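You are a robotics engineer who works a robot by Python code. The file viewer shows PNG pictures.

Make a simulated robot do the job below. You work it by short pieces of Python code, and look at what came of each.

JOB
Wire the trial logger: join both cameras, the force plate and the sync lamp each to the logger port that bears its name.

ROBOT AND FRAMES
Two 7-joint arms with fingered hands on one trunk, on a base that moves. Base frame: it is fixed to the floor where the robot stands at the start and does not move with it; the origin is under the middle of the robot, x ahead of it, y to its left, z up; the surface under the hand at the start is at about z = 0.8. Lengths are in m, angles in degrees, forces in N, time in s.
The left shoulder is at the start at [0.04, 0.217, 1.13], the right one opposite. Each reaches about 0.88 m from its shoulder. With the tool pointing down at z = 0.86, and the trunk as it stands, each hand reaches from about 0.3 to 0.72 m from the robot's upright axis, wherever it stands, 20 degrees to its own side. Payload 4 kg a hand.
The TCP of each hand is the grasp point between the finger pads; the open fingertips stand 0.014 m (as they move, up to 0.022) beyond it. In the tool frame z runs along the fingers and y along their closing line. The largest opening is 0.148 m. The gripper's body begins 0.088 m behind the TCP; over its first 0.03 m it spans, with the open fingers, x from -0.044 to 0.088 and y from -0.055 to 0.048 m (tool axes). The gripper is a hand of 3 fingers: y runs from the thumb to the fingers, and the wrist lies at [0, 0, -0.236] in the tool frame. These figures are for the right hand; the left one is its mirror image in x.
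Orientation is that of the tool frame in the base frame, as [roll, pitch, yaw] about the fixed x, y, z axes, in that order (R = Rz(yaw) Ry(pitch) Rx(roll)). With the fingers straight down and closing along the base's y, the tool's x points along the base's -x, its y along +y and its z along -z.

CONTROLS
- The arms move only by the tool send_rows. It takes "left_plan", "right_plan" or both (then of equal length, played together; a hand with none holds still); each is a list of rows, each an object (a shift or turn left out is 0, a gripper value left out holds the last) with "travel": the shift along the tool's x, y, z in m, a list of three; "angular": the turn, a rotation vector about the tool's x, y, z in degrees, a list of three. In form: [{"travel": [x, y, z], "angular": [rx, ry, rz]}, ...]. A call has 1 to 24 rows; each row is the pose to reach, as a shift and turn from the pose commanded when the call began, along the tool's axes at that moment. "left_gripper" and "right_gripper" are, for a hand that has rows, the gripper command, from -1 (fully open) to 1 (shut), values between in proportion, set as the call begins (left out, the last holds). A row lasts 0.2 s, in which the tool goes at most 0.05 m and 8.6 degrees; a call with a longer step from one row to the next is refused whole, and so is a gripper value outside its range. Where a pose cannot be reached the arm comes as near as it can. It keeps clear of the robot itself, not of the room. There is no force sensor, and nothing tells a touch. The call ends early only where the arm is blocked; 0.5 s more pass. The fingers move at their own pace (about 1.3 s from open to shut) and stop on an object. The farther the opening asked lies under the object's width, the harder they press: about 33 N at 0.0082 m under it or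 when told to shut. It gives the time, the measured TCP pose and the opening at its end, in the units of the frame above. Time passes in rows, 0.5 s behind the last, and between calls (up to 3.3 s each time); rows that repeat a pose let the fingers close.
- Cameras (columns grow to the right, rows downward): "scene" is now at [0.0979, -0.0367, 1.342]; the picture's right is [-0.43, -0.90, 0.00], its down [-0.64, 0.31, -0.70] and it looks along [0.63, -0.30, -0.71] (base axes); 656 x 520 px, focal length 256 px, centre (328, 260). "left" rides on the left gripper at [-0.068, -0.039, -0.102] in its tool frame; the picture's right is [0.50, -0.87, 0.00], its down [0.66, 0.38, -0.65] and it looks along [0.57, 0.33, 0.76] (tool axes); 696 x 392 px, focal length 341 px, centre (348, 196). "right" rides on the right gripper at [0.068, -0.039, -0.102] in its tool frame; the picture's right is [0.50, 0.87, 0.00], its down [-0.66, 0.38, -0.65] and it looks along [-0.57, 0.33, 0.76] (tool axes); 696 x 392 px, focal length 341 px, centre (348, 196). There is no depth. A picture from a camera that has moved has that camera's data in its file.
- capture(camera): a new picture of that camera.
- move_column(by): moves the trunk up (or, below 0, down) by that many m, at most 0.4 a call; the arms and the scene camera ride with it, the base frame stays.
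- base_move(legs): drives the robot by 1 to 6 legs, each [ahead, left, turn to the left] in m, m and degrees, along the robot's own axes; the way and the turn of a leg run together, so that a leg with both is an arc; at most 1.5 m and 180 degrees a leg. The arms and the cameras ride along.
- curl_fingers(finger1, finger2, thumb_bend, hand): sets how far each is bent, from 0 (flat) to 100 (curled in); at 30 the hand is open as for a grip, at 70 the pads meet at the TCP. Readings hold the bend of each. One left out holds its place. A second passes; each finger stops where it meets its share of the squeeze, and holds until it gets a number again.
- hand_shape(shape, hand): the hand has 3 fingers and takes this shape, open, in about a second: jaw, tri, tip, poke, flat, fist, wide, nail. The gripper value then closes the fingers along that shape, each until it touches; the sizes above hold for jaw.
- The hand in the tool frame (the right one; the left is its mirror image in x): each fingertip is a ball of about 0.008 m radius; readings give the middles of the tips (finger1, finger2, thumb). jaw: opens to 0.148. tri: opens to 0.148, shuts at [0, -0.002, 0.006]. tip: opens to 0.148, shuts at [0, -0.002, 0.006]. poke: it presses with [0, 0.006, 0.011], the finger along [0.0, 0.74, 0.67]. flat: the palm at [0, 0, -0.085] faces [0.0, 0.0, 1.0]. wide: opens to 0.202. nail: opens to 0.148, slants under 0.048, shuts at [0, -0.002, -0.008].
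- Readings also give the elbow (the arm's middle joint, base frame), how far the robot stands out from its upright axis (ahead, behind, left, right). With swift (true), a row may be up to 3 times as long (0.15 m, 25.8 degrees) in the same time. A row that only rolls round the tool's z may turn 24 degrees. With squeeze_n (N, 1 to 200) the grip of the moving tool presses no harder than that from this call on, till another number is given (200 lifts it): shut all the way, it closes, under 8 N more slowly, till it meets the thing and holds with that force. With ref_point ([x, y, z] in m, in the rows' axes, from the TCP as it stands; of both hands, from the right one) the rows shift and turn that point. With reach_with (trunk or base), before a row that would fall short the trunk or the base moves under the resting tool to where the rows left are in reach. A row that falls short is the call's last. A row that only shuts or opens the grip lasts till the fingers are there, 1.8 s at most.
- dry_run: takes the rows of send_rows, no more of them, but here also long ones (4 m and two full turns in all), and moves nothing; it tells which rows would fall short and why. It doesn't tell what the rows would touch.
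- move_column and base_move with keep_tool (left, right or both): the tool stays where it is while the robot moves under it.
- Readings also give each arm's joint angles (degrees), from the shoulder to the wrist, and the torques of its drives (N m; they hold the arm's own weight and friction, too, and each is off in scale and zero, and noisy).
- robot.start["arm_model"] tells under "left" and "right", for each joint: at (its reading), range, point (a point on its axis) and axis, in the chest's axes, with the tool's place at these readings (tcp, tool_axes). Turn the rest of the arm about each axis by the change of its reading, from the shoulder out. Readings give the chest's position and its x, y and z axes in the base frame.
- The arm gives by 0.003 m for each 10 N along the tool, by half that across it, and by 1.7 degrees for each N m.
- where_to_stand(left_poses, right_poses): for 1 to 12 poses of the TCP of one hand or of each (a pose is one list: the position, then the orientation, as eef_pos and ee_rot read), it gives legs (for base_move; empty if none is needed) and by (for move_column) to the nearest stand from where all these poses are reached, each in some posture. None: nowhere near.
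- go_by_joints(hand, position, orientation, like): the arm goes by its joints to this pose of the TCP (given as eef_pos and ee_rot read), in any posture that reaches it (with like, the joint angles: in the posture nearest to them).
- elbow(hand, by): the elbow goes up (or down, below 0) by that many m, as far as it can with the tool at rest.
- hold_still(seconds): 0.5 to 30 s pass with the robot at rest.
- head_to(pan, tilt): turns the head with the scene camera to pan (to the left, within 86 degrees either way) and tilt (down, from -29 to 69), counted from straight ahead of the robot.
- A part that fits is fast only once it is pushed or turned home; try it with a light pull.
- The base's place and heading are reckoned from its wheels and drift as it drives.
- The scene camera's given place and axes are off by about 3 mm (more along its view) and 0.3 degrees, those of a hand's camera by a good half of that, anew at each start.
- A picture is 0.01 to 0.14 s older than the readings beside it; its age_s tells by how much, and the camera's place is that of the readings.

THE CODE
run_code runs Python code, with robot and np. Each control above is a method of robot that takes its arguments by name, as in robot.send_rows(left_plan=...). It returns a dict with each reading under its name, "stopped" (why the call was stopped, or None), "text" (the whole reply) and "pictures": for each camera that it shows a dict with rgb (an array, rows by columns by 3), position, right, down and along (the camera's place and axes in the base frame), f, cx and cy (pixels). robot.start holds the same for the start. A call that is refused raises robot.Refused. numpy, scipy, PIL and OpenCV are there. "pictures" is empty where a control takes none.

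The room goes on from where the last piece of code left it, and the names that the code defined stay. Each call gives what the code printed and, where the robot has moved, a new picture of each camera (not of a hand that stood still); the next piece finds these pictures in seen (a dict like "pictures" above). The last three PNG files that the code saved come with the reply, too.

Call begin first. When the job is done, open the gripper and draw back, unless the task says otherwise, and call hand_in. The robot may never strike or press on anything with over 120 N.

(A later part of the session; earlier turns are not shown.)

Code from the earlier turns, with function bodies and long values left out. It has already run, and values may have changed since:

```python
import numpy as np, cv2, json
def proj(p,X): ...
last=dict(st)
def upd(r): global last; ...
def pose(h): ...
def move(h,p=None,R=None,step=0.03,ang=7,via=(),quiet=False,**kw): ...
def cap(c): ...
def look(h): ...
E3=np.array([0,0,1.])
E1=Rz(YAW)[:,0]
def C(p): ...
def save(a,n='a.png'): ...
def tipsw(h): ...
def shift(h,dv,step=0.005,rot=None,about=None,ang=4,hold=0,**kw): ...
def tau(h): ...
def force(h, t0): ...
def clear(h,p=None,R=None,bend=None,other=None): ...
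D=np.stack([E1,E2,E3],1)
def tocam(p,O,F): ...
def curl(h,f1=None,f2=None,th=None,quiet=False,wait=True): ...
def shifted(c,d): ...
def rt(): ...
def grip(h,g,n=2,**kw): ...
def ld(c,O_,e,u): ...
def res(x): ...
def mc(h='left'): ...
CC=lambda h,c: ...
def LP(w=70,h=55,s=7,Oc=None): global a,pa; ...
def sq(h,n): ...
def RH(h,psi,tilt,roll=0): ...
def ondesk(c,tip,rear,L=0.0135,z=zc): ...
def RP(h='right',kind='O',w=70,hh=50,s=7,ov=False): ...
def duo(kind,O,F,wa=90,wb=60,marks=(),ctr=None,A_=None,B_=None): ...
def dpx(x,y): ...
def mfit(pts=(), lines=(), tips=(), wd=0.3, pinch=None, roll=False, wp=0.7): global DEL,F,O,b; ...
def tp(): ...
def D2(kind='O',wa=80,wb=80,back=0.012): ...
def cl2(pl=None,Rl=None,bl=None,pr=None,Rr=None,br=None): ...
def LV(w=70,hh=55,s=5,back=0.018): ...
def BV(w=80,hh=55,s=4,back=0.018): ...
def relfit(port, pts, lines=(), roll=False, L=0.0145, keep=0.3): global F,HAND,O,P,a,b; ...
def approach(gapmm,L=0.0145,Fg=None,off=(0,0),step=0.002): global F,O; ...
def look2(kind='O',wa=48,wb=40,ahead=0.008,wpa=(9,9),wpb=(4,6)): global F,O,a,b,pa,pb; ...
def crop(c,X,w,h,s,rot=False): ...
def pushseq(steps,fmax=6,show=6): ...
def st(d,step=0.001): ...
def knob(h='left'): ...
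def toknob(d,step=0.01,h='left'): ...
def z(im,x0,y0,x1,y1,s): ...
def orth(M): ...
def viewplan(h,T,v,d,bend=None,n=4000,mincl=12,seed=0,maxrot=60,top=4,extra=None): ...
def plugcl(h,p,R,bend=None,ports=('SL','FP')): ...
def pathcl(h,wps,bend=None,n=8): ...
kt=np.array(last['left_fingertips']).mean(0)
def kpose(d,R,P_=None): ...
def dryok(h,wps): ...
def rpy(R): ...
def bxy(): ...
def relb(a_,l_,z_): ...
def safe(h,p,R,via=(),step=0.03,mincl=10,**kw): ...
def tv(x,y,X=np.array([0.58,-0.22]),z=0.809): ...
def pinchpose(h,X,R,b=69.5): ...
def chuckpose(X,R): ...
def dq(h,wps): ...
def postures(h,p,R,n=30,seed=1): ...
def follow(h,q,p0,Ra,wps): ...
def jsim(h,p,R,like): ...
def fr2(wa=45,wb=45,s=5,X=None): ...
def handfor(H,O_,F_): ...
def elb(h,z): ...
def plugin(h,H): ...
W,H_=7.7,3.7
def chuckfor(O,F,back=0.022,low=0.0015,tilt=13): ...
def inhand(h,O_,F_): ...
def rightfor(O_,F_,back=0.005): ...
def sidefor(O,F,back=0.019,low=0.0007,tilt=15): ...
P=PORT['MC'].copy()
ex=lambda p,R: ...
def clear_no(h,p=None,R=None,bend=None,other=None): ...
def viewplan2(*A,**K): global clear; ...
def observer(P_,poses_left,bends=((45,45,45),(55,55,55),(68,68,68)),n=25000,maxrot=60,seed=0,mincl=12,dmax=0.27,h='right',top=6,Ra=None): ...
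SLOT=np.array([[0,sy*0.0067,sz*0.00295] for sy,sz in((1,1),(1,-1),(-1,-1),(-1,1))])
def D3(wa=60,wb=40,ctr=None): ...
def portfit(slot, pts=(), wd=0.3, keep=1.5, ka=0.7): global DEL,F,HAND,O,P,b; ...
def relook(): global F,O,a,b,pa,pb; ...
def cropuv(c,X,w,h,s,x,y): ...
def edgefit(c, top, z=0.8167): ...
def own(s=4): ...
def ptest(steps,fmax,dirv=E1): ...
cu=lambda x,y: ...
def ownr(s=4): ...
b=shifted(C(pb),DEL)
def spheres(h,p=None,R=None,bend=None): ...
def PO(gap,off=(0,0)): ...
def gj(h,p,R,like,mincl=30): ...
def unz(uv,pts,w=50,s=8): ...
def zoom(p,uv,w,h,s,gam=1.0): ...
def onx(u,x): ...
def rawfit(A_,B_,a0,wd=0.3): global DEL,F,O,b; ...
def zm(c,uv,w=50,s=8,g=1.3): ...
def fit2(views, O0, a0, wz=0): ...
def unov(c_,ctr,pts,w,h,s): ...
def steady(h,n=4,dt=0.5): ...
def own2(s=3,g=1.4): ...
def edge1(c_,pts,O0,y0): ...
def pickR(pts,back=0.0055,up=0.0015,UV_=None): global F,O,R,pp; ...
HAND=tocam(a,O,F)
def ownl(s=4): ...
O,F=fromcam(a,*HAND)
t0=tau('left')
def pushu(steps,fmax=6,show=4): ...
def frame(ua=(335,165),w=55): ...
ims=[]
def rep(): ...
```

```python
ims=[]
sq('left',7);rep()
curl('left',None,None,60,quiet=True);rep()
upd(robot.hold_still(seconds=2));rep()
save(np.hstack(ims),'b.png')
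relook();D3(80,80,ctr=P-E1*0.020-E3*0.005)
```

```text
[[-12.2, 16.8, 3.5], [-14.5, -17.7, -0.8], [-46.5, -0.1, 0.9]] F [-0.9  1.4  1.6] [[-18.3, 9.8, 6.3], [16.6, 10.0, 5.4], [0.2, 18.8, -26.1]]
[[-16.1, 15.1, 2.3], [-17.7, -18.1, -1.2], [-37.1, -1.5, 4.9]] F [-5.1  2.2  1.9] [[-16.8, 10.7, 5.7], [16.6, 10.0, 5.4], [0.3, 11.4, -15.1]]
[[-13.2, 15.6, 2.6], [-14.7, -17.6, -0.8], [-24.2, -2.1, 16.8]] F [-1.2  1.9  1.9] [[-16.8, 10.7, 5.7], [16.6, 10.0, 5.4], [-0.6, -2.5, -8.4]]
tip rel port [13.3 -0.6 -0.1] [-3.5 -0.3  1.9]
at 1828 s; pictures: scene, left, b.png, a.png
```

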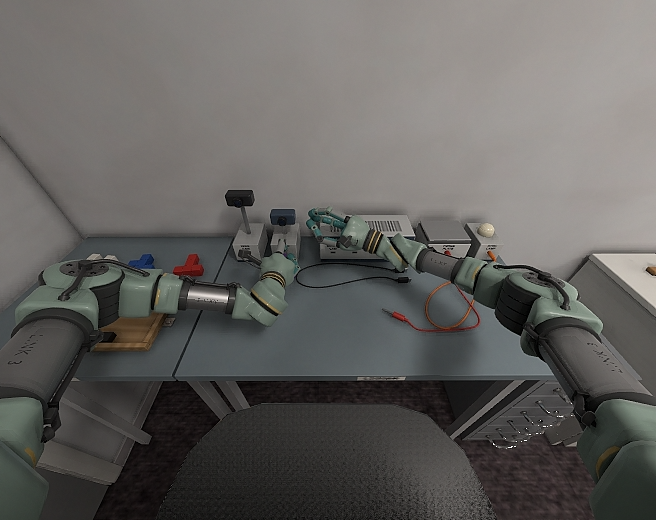

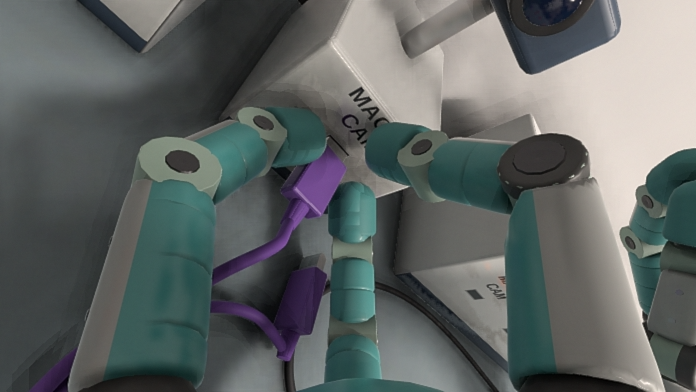

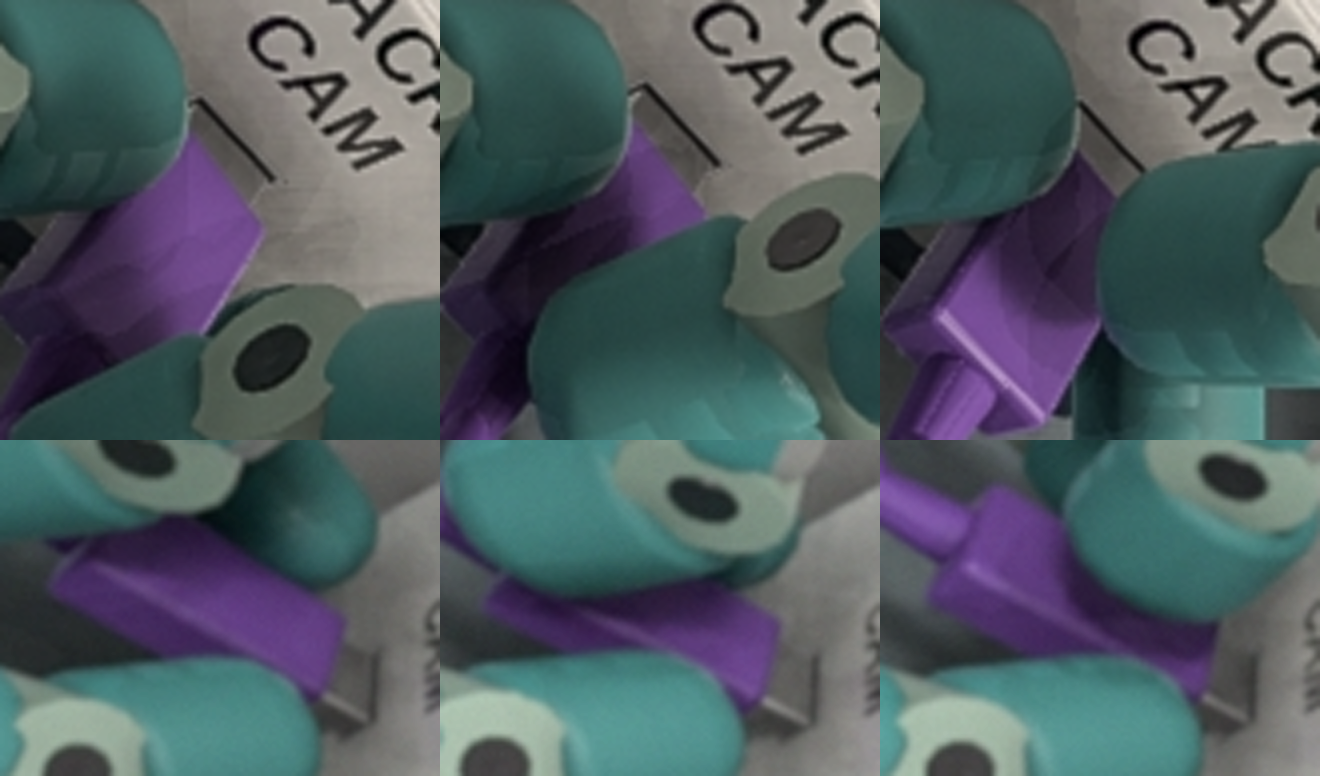

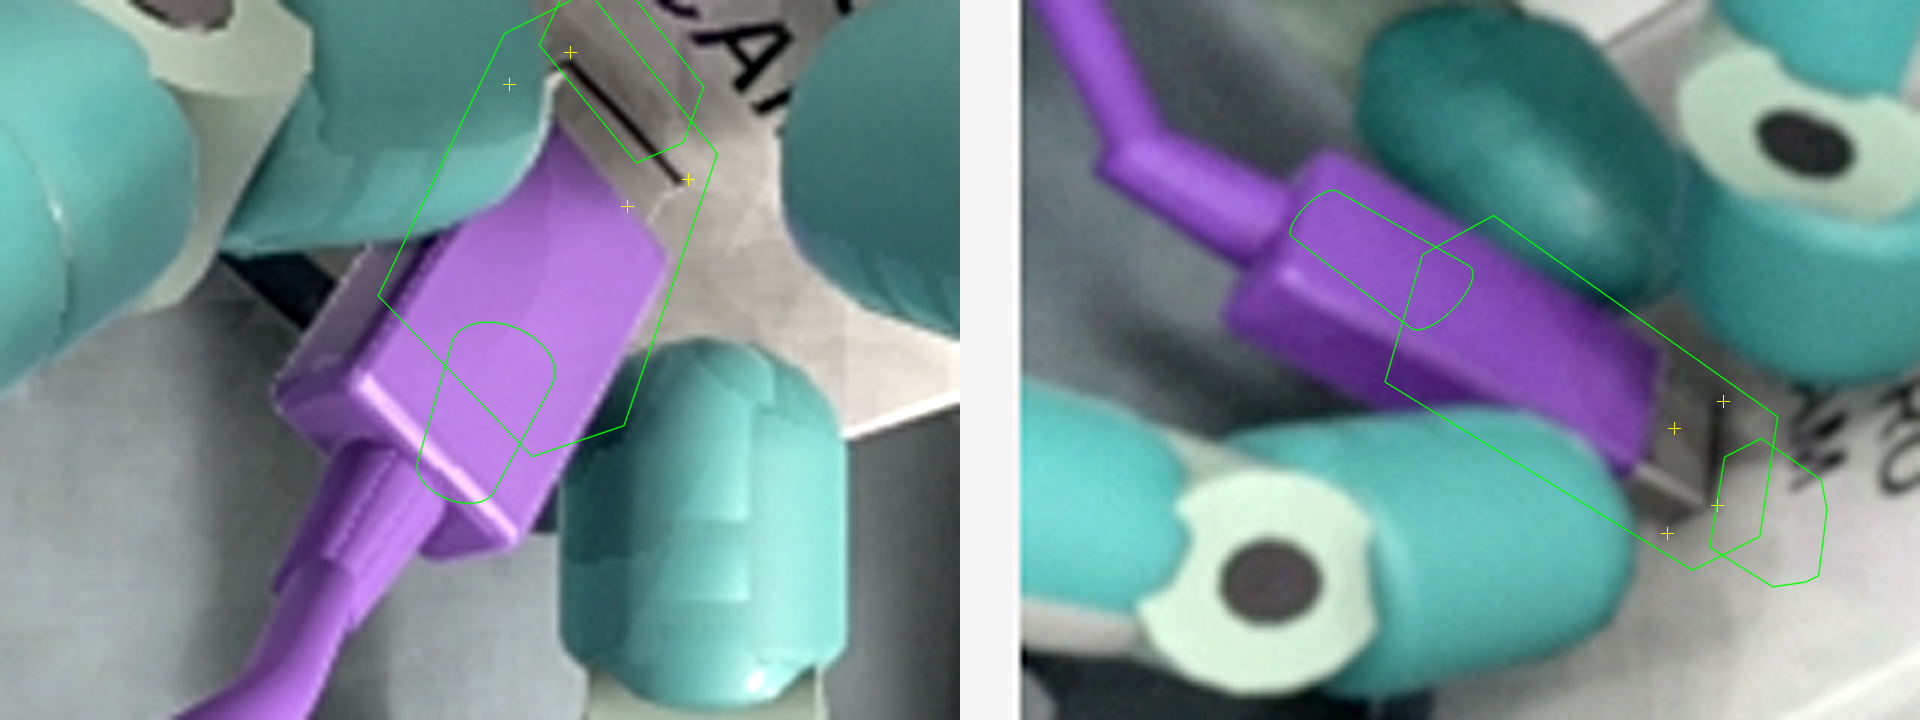

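```python
portfit([(568,55,(1,1)),(688,183,(-1,1)),(1723,402,(1,1)),(1715,505,(-1,1))],
 pts=[(668,258,(-.3,-W,H_)),(358,378,(-27.7,W,H_)),(272,402,(-27.7,W,-H_)),(518,545,(-27.7,-W,H_)),(1662,345,(-.3,W,H_)),(1640,465,(-.3,-W,H_)),(1290,272,(-27.7,-W,H_)),(1330,148,(-27.7,W,H_)),(1222,320,(-27.7,-W,-H_)),(1120,152,(-38,0,0),0.5)],keep=0.03,ka=0.02)
tp();print(np.round((O-P)@D*1e3,1),np.round((O-F[:,0]*0.038-P)@D*1e3,1),np.round((tipsw('left')-P)@D*1e3,1))
ims=[]
sq('left',12);curl('left',61,61,66);rep()
shift('left',-E1*0.015,step=0.005);rep()
save(np.hstack(ims))
```

```text
res [ 0.4 -0.  -0.  -0.4 -0.5 -0.1 -0.1  0.2 -0.4 -1.1 -0.4  0.7  1.1  0.4 -0.7  0.3  0.6  1.  -0.1  0.  -1.1 -0.4  0.2  0.3  0.8 -0.5  0.4 -0.6] 
d [ 0.5 -0.  -0.3] dP [ 0.2 -0.3 -0.3] dO [-9.8  0.7 -0.9] ypr [-5.4  7.1  1.5] tip rel port [3.2 0.1 0.4]
right tips [[31.4, -82.6, 129.8], [41.4, -84.7, 113.0], [22.0, -78.3, 113.4]] 
left tips [[-8.6, 14.1, 4.1], [-7.5, -19.2, 1.3], [-2.3, -5.4, 27.5]]
[-5.7  0.9 -0.8] [-43.2   4.4  -5.5] [[-13.4  15.6   2.6]
 [-14.9 -17.5  -0.9]
 [-11.9  -4.6  26.1]]
bend [61.0, 61.0, 66.0] tips [[-19.9, 13.5, 5.7], [21.4, 12.6, 5.6], [-0.6, -16.0, 5.7]]
[[-13.4, 17.6, 4.6], [-15.1, -23.5, 0.3], [-7.2, -5.4, 30.6]] F [ 0.8 -1.3  7.5] [[-19.9, 13.5, 5.7], [21.4, 12.6, 5.6], [-0.6, -16.0, 5.7]]
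[[-27.4, 19.8, 1.5], [-29.9, -21.9, -3.9], [-22.3, -4.4, 25.5]] F [ 1.1 -0.9  0.1] [[-20.7, 12.3, 6.3], [21.4, 12.6, 5.6], [0.0, -15.2, 5.3]]
at 1832 s; pictures: scene, left, a.png
```

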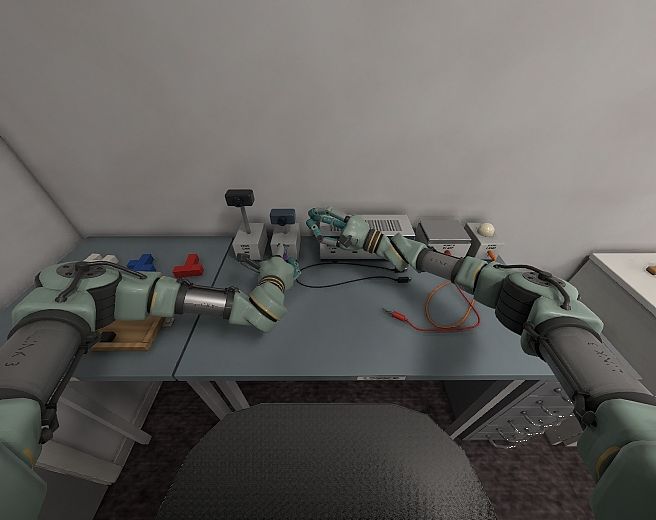

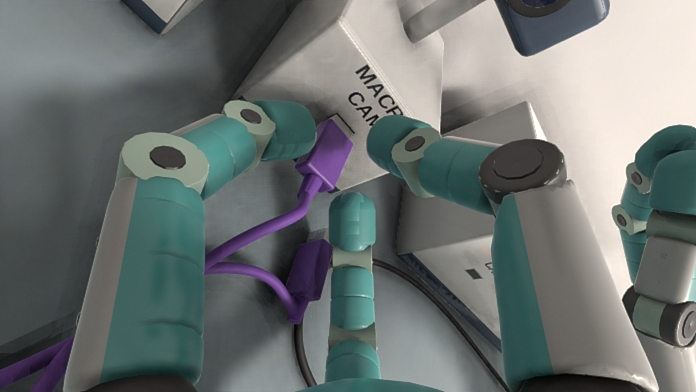

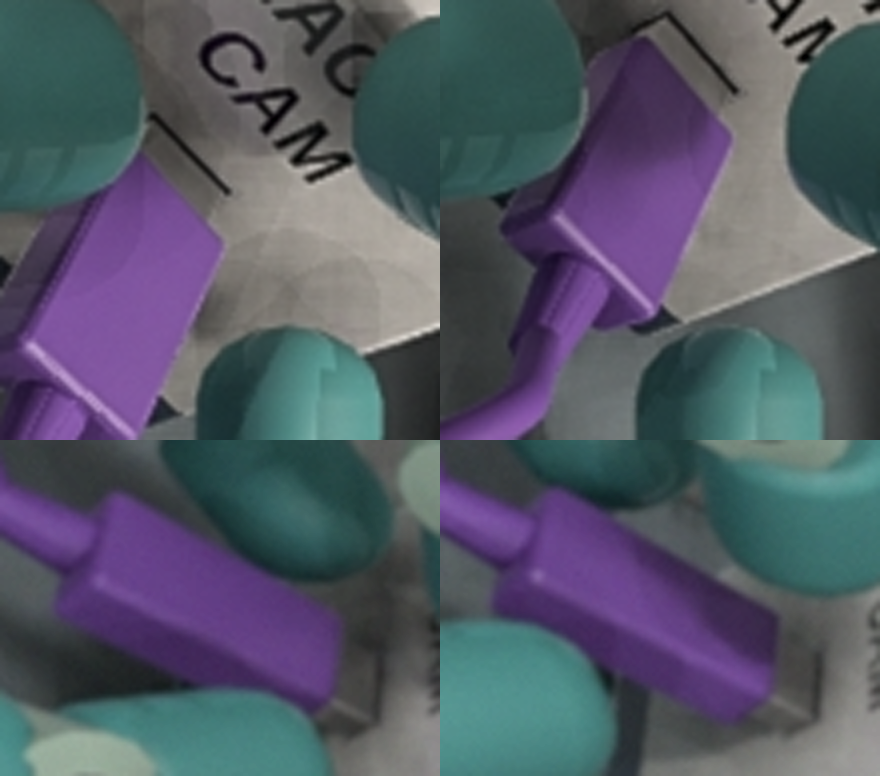

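```python
print(kt)
REL=O-F[:,0]*0.038;Fp=F.copy()
shift('left',-E1*0.035+E3*0.004,step=0.006);i1=frame()
Rk=RH('left',0,13);p_,R_=pose('left')
print(safe('left',p_-E1*0.01+E3*0.06,Rk,step=0.015));print(last['left_elbow'],clear('left',bend=(30,30,30)))
upd(robot.hand_shape(shape='tri',hand='left'));grip('left',1.0,squeeze_n=33);steady('left',2)
save(np.hstack([i1,frame()]))
```

```text
[0.0003 0.0001 0.0051]
left at [0.6342 0.0287 0.9174] err mm [-0.8 -3.   0.6] deg [-0.2  0.1 -0.3] q [75.8, 34.2, -101.8, 121.6, 25.9, -106.7, -46.0]
True
[0.4021, 0.3244, 1.0327] {'desk': 63, 'MChead': 66, 'other': 49}
g 1.0 width 0.0004 bend [70.0, 70.0, 70.0] tips [[-6.1, 4.0, 7.4], [5.4, 4.0, 7.5], [0.6, -7.2, 6.8]]
left tips [[-5.2, 3.4, 6.0], [5.2, 2.3, 5.9], [-0.5, -4.8, 4.9]] swing [0. 0. 0.]
at 1843 s; pictures: scene, left, a.png
```

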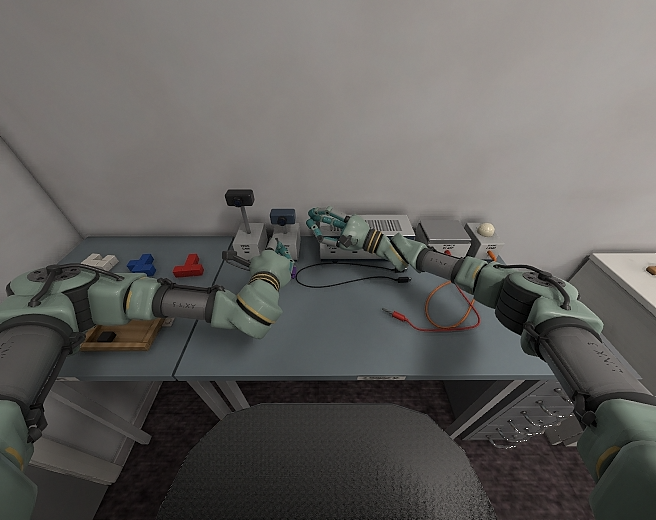

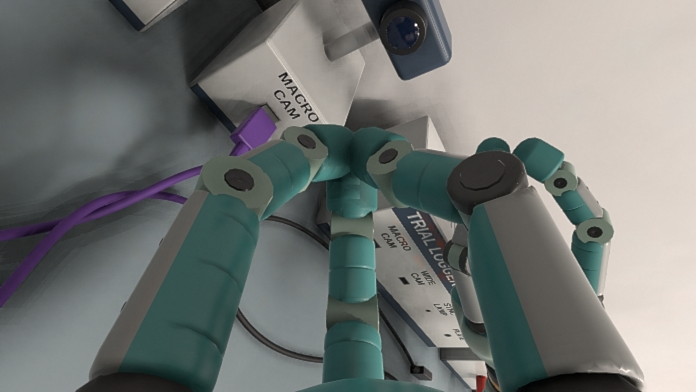

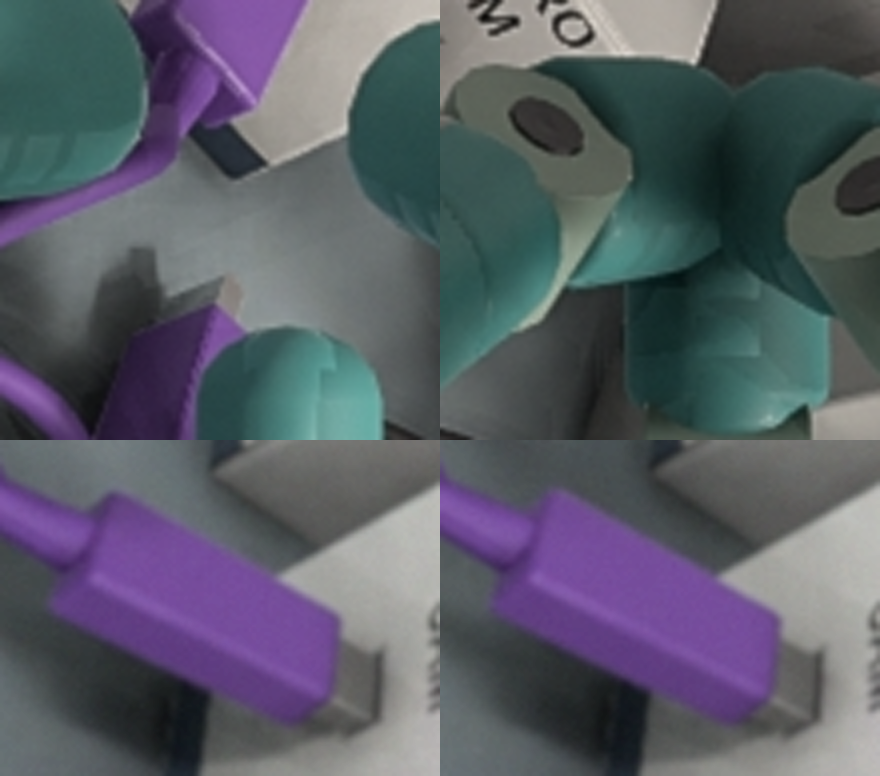

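```python
rl=(REL-P)@D*1e3;print(rl)
pA=kpose((-80,-8,25),Rk);pB=kpose((-75,-6,-6),Rk);pC=kpose((-62,rl[1]+1,rl[2]-1),Rk)
print(pathcl('left',[(pA,Rk),(pB,Rk),(pC,Rk)]),dq('left',[(pA,Rk),(pB,Rk),(pC,Rk)]))
move('left',pC,Rk,via=[(pA,Rk),(pB,Rk)],step=0.006);print(last['left_elbow'],np.round((knob()-P)@D*1e3,1))
Oc,Fc=O.copy(),F.copy()
bo=b;a=C(look('left'));b=dict(bo);b['rgb']=cap('right')['rgb']
duo('U',O,F,wa=80,wb=80,marks=list(P+SLOT@D.T)+[knob()],ctr=P-E1*0.03)
```

```text
[-43.2186   4.4351  -5.4782]
{'desk': 11, 'MC': 55, 'other': 77} ok
left at [0.6448 0.0395 0.8339] err mm [-0.4  1.4 -1.1] deg [-0.2  0.2  0.1] q [69.8, 32.9, -107.9, 111.5, 13.7, -99.2, -41.4]
[0.3891, 0.3192, 0.9964] [-62.1   7.3  -7.9]
at 1848 s; pictures: scene, left, a.png
```

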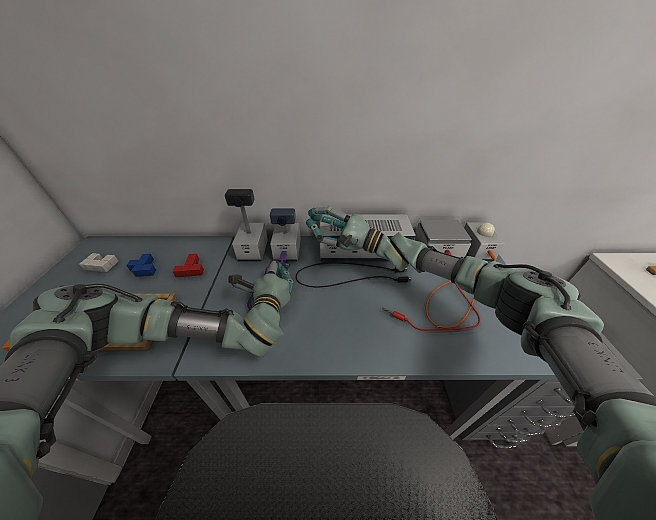

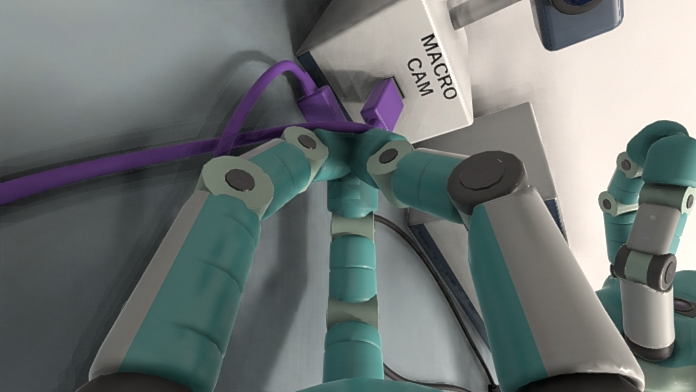

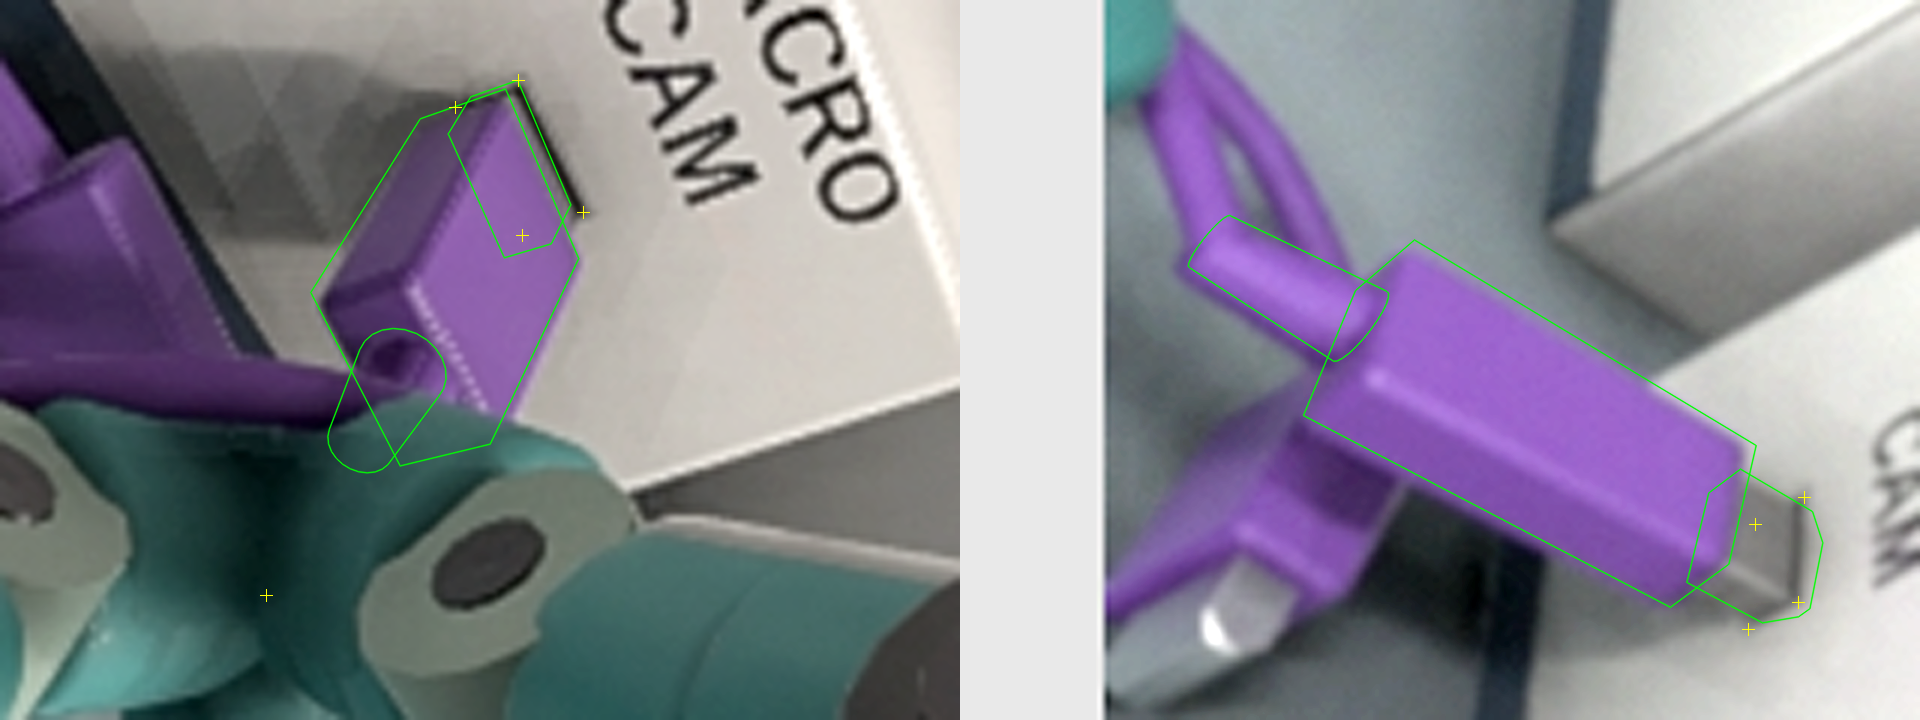

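```python
def frk():
    l=cap('left');r=dict(b);r['rgb']=cap('right')['rgb']
    A=zoom(l,(368,128),55,45,4);B=np.clip(zoom(r,proj(r,P-E1*0.026),73,56,3)*1.4,0,255).astype(np.uint8)
    return np.vstack([A,np.pad(B,((0,0),(0,2),(0,0)))])
def pk(steps,fmax=14,show=4):
    ims=[]
    for d in steps:
        shift('left',D@np.array(d)*1e-3,step=0.0015);F_=force('left',t0)
        print('knob',np.round((knob()-P)@D*1e3,1),'F',np.round(F_,1));ims.append(frk())
        if np.linalg.norm(F_)>fmax or last.get('stopped'): break
    save(np.hstack(ims[-show:]))
shift('left',D@np.array([5,-1.7,1.2])*1e-3,step=0.002);t0=tau('left')
pk([(2,0,0),(1.2,0,0),(1.2,0,0),(1,0,0)],fmax=5)
```

```text
knob [-56.7   5.8  -6. ] F [-1.7 -0.7  0.2]
knob [-55.    5.2  -6.3] F [-2.2 -0.4  0.7]
knob [-55.5   5.2  -6.1] F [-2.8  0.   0.5]
knob [-52.6   5.3  -5. ] F [-3.2 -0.2  0.3]
at 1852 s; pictures: scene, left, a.png
```

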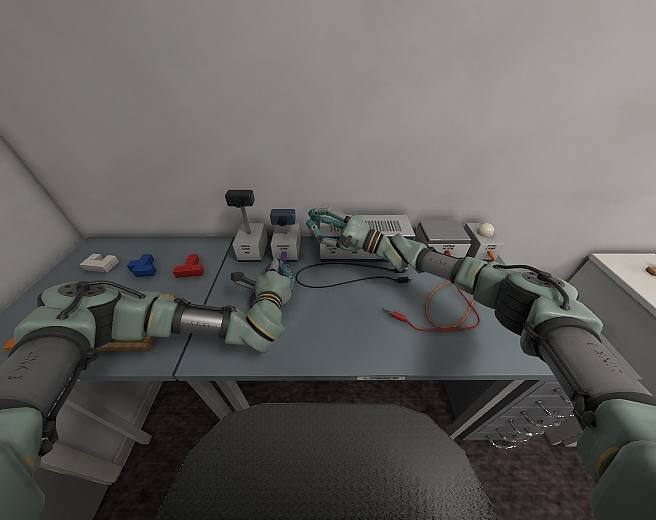

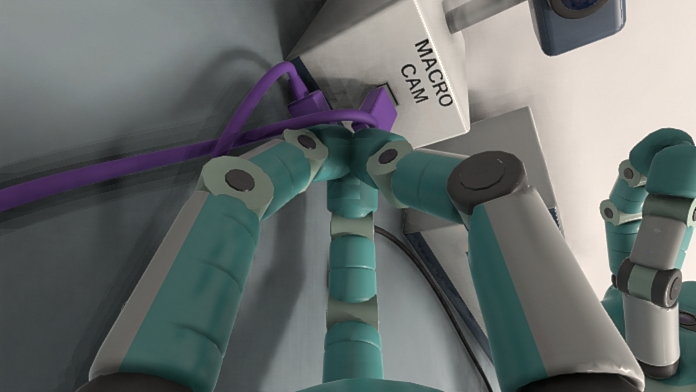

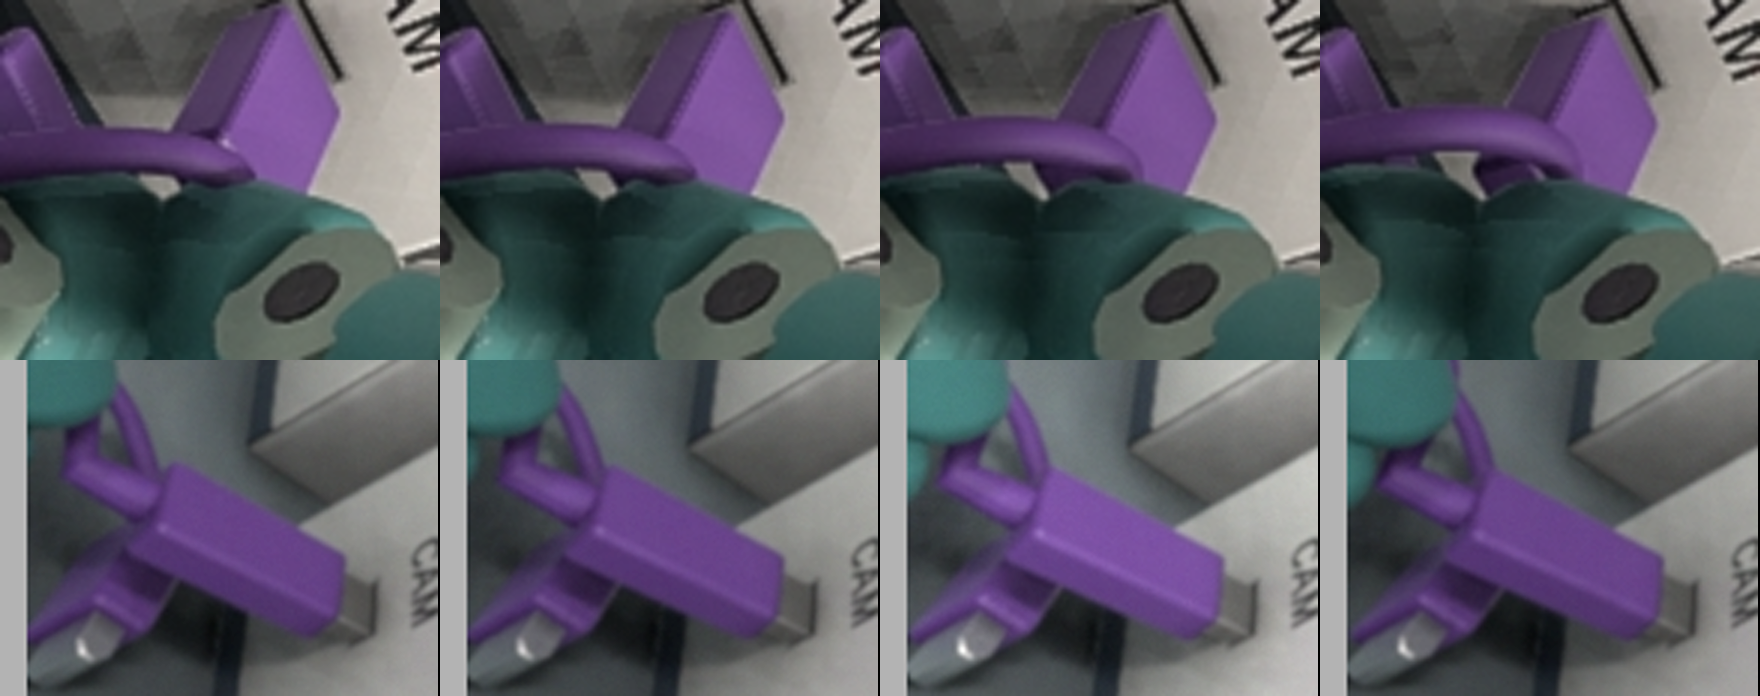

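```python
pk([(0.3,-2.2,0),(1,0,0),(1,0,0),(1,0,0)],fmax=6.5)
```

```text
knob [-52.9   3.1  -6.3] F [-2.5 -0.7  0.4]
knob [-52.4   3.   -6.7] F [-2.9  0.1 -0. ]
knob [-52.    3.8  -6.1] F [-5.6  0.3  0.4]
knob [-51.5   3.7  -6.1] F [-5.7  0.3  0.4]
at 1854 s; pictures: scene, a.png
```

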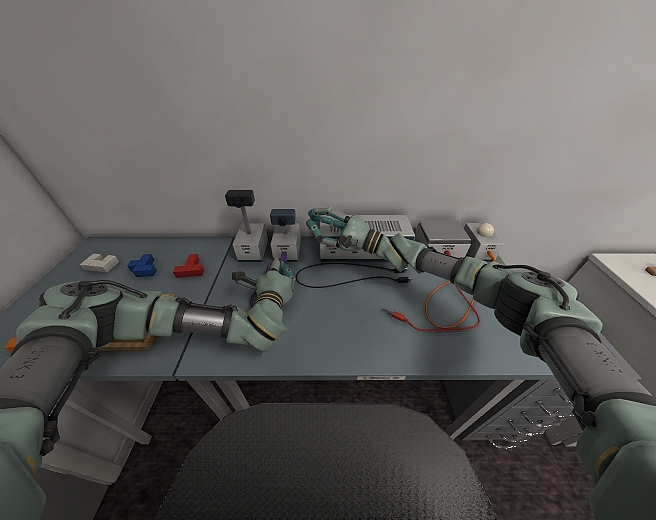

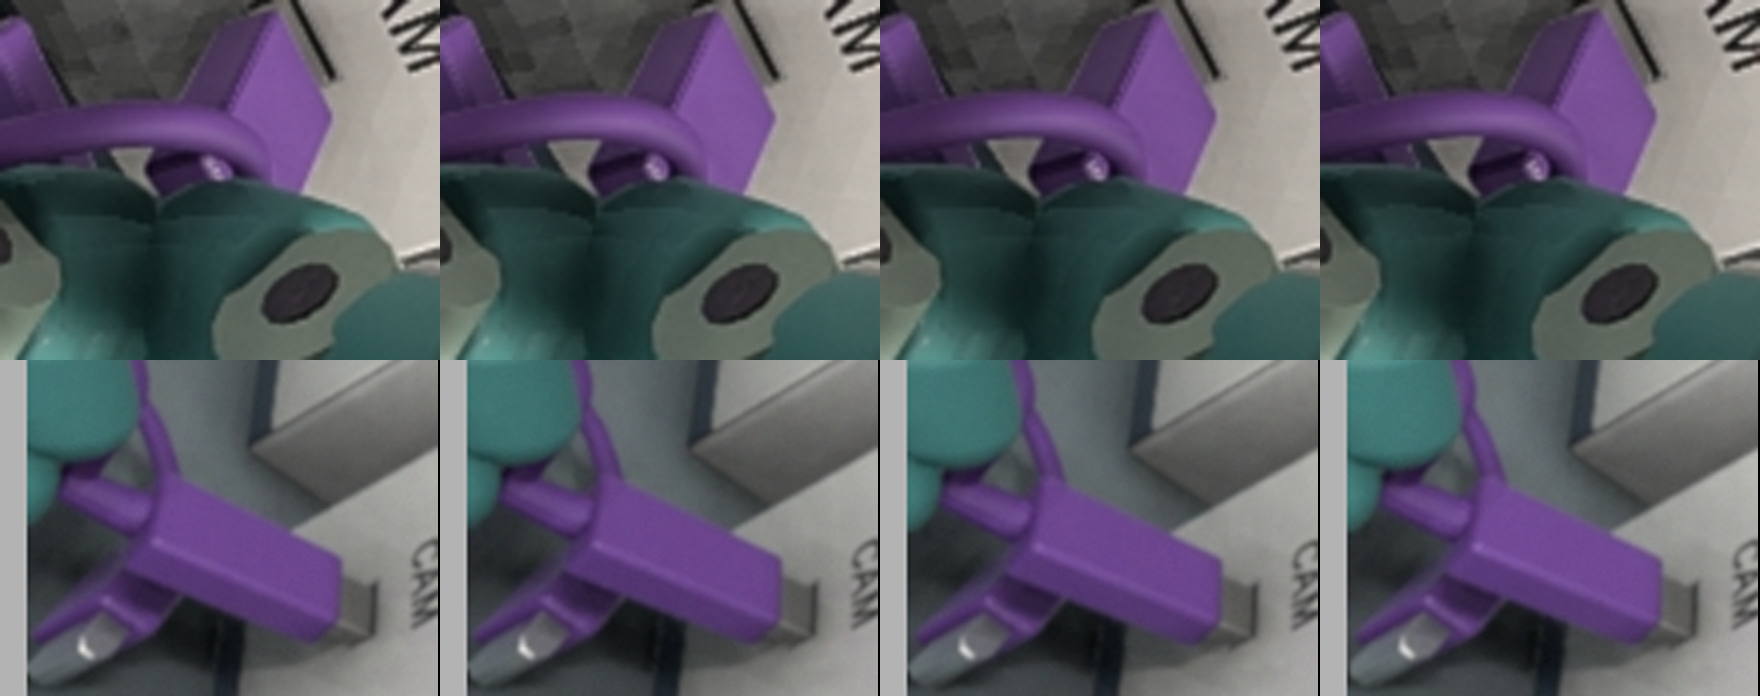

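```python
def lookp(wa=60,wb=80,back=0.022):
    global a,b
    bo=b;a=C(look('left'));b=dict(bo);b['rgb']=cap('right')['rgb']
    duo('U',O,F,wa=wa,wb=wb,marks=list(P+SLOT@D.T)+[knob()],ctr=P-E1*back)
def portfit2(slot,pts):
    global HAND
    HAND=tocam(a,O,F);portfit(slot,pts,keep=0.05,ka=0.03)
    print('shoulder',np.round((O-P)@D*1e3,1),'rear end',np.round((O-F[:,0]*0.038-P)@D*1e3,1),'knob',np.round((knob()-P)@D*1e3,1))
lookp()
```

```text
at 1855 s; pictures: scene, a.png
```

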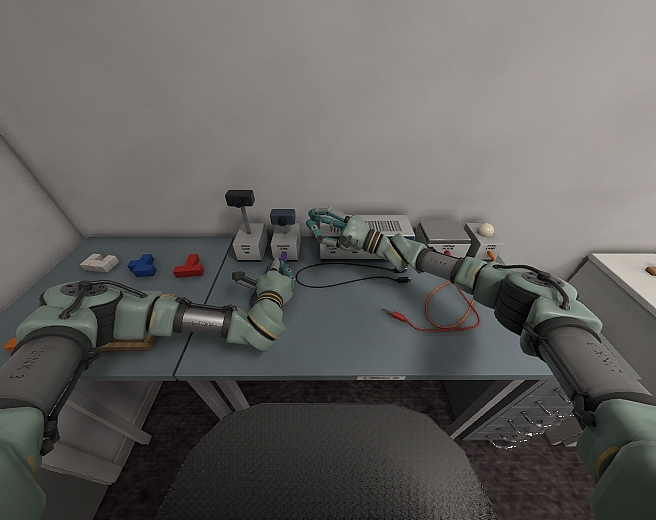

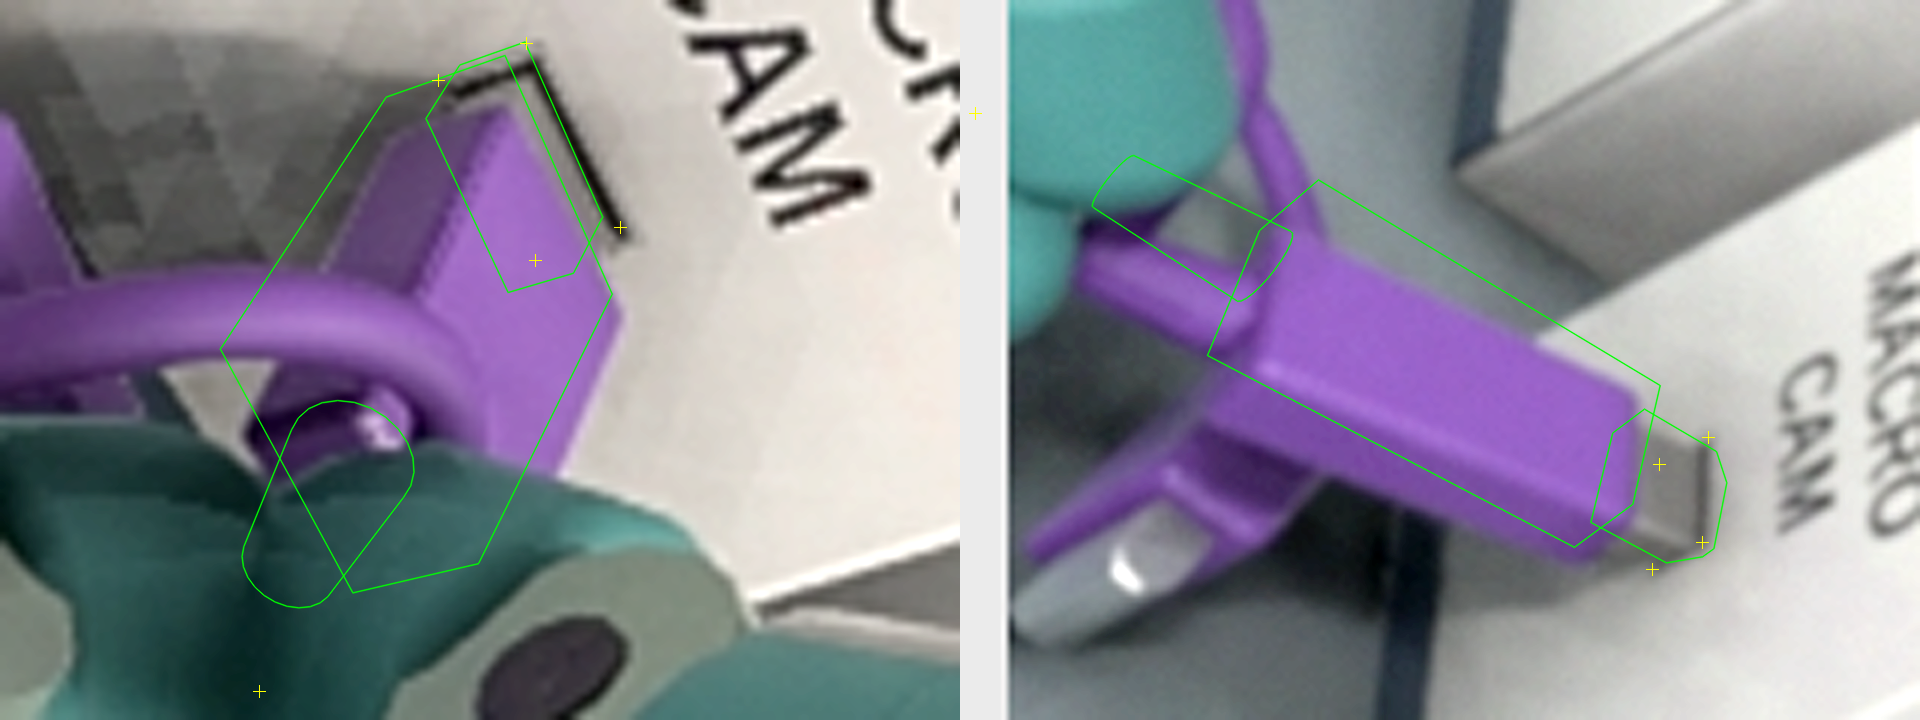

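```python
portfit2([(450,90,(1,-1)),(535,57,(1,1)),(632,242,(-1,1)),(1709,438,(1,1)),(1703,541,(-1,1)),(1652,569,(-1,-1))],
 [(505,100,(-.3,W,H_)),(625,315,(-.3,-W,H_)),(400,135,(-.3,W,-H_)),(242,425,(-27.7,W,-H_)),(1642,398,(-.3,W,H_)),(1632,520,(-.3,-W,H_)),(1585,568,(-.3,-W,-H_)),(1265,368,(-27.7,-W,H_)),(1295,232,(-27.7,W,H_)),(1205,412,(-27.7,-W,-H_)),(1085,258,(-38,0,0),0.5)])
```

```text
res [-0.   0.3  0.4 -0.3 -0.  -0.5 -0.3 -0.1 -0.2  0.2 -0.1  0.1  0.4  0.2 -0.9 -0.1  0.2 -0.  -0.1  0.4  0.4  0.4  0.3  0.6  0.  -0.4 -0.5 -0.7 -0.9 -0.1  1.1
  0.3  0.2 -0.8] 
d [-0.3 -0.7  0.4] dP [-0.4 -0.8  0.5] dO [ 0.5 -2.1 -0.3] ypr [-0.1 10.6  0.4] tip rel port [ 4.  -0.4  0.1]
shoulder [-4.8 -0.4 -1.5] rear end [-42.2  -0.3  -8.5] knob [-51.2   4.3  -6.3]
at 1855 s; pictures: none, as the robot has not moved
```

```python
print(clear('left',pose('left')[0]+[0,0,-0.005],pose('left')[1]))
pk([(-2.5,0,0),(0,-4.5,-4.5),(2,0,0),(1,0,0),(1,0,0)],fmax=6.5)
```

```text
{'desk': 7, 'MC': 47, 'other': 105}
knob [-52.3   2.7  -4.8] F [-3.7 -0.3  0. ]
knob [-52.1   0.5  -9.7] F [-3.5  0.6  1. ]
knob [-50.2   0.5 -10.7] F [-4.4 -0.3  0.6]
knob [-50.1   0.1 -10.4] F [-6.8 -1.3  1.3]
at 1858 s; pictures: scene, left, a.png
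```

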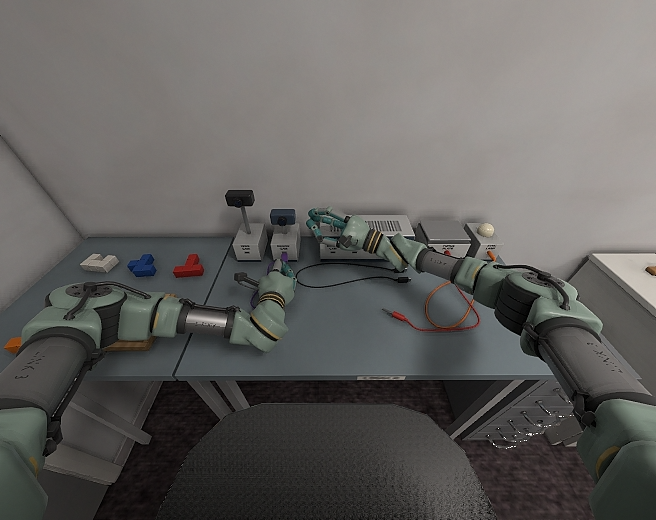

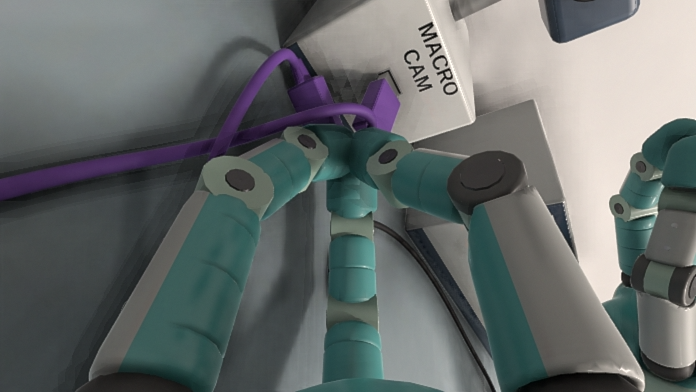

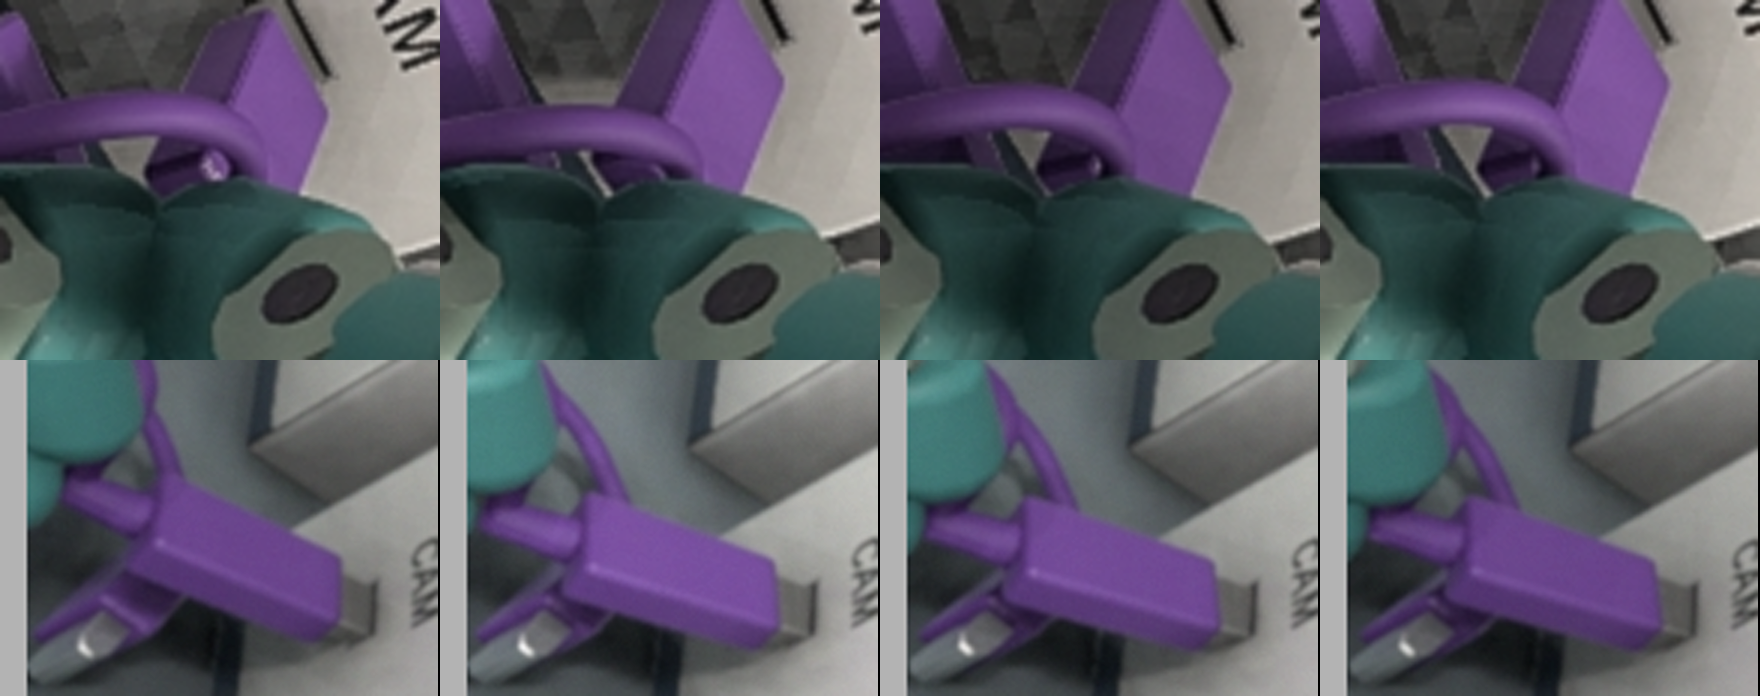

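```python
pk([(-0.7,1.5,3),(-0.5,1.5,3),(-0.3,1,3),(0,0.5,3)],fmax=10)
```

```text
knob [-50.3  -0.7  -7.6] F [-4.3 -1.7 -0.4]
knob [-50.3  -0.2  -4.6] F [-3.4 -2.5 -0.6]
knob [-51.4   2.5  -1.4] F [-3.5 -1.7 -0.5]
knob [-51.3   2.5   1.9] F [-6.7 -0.6  0.5]
at 1865 s; pictures: scene, left, a.png
```

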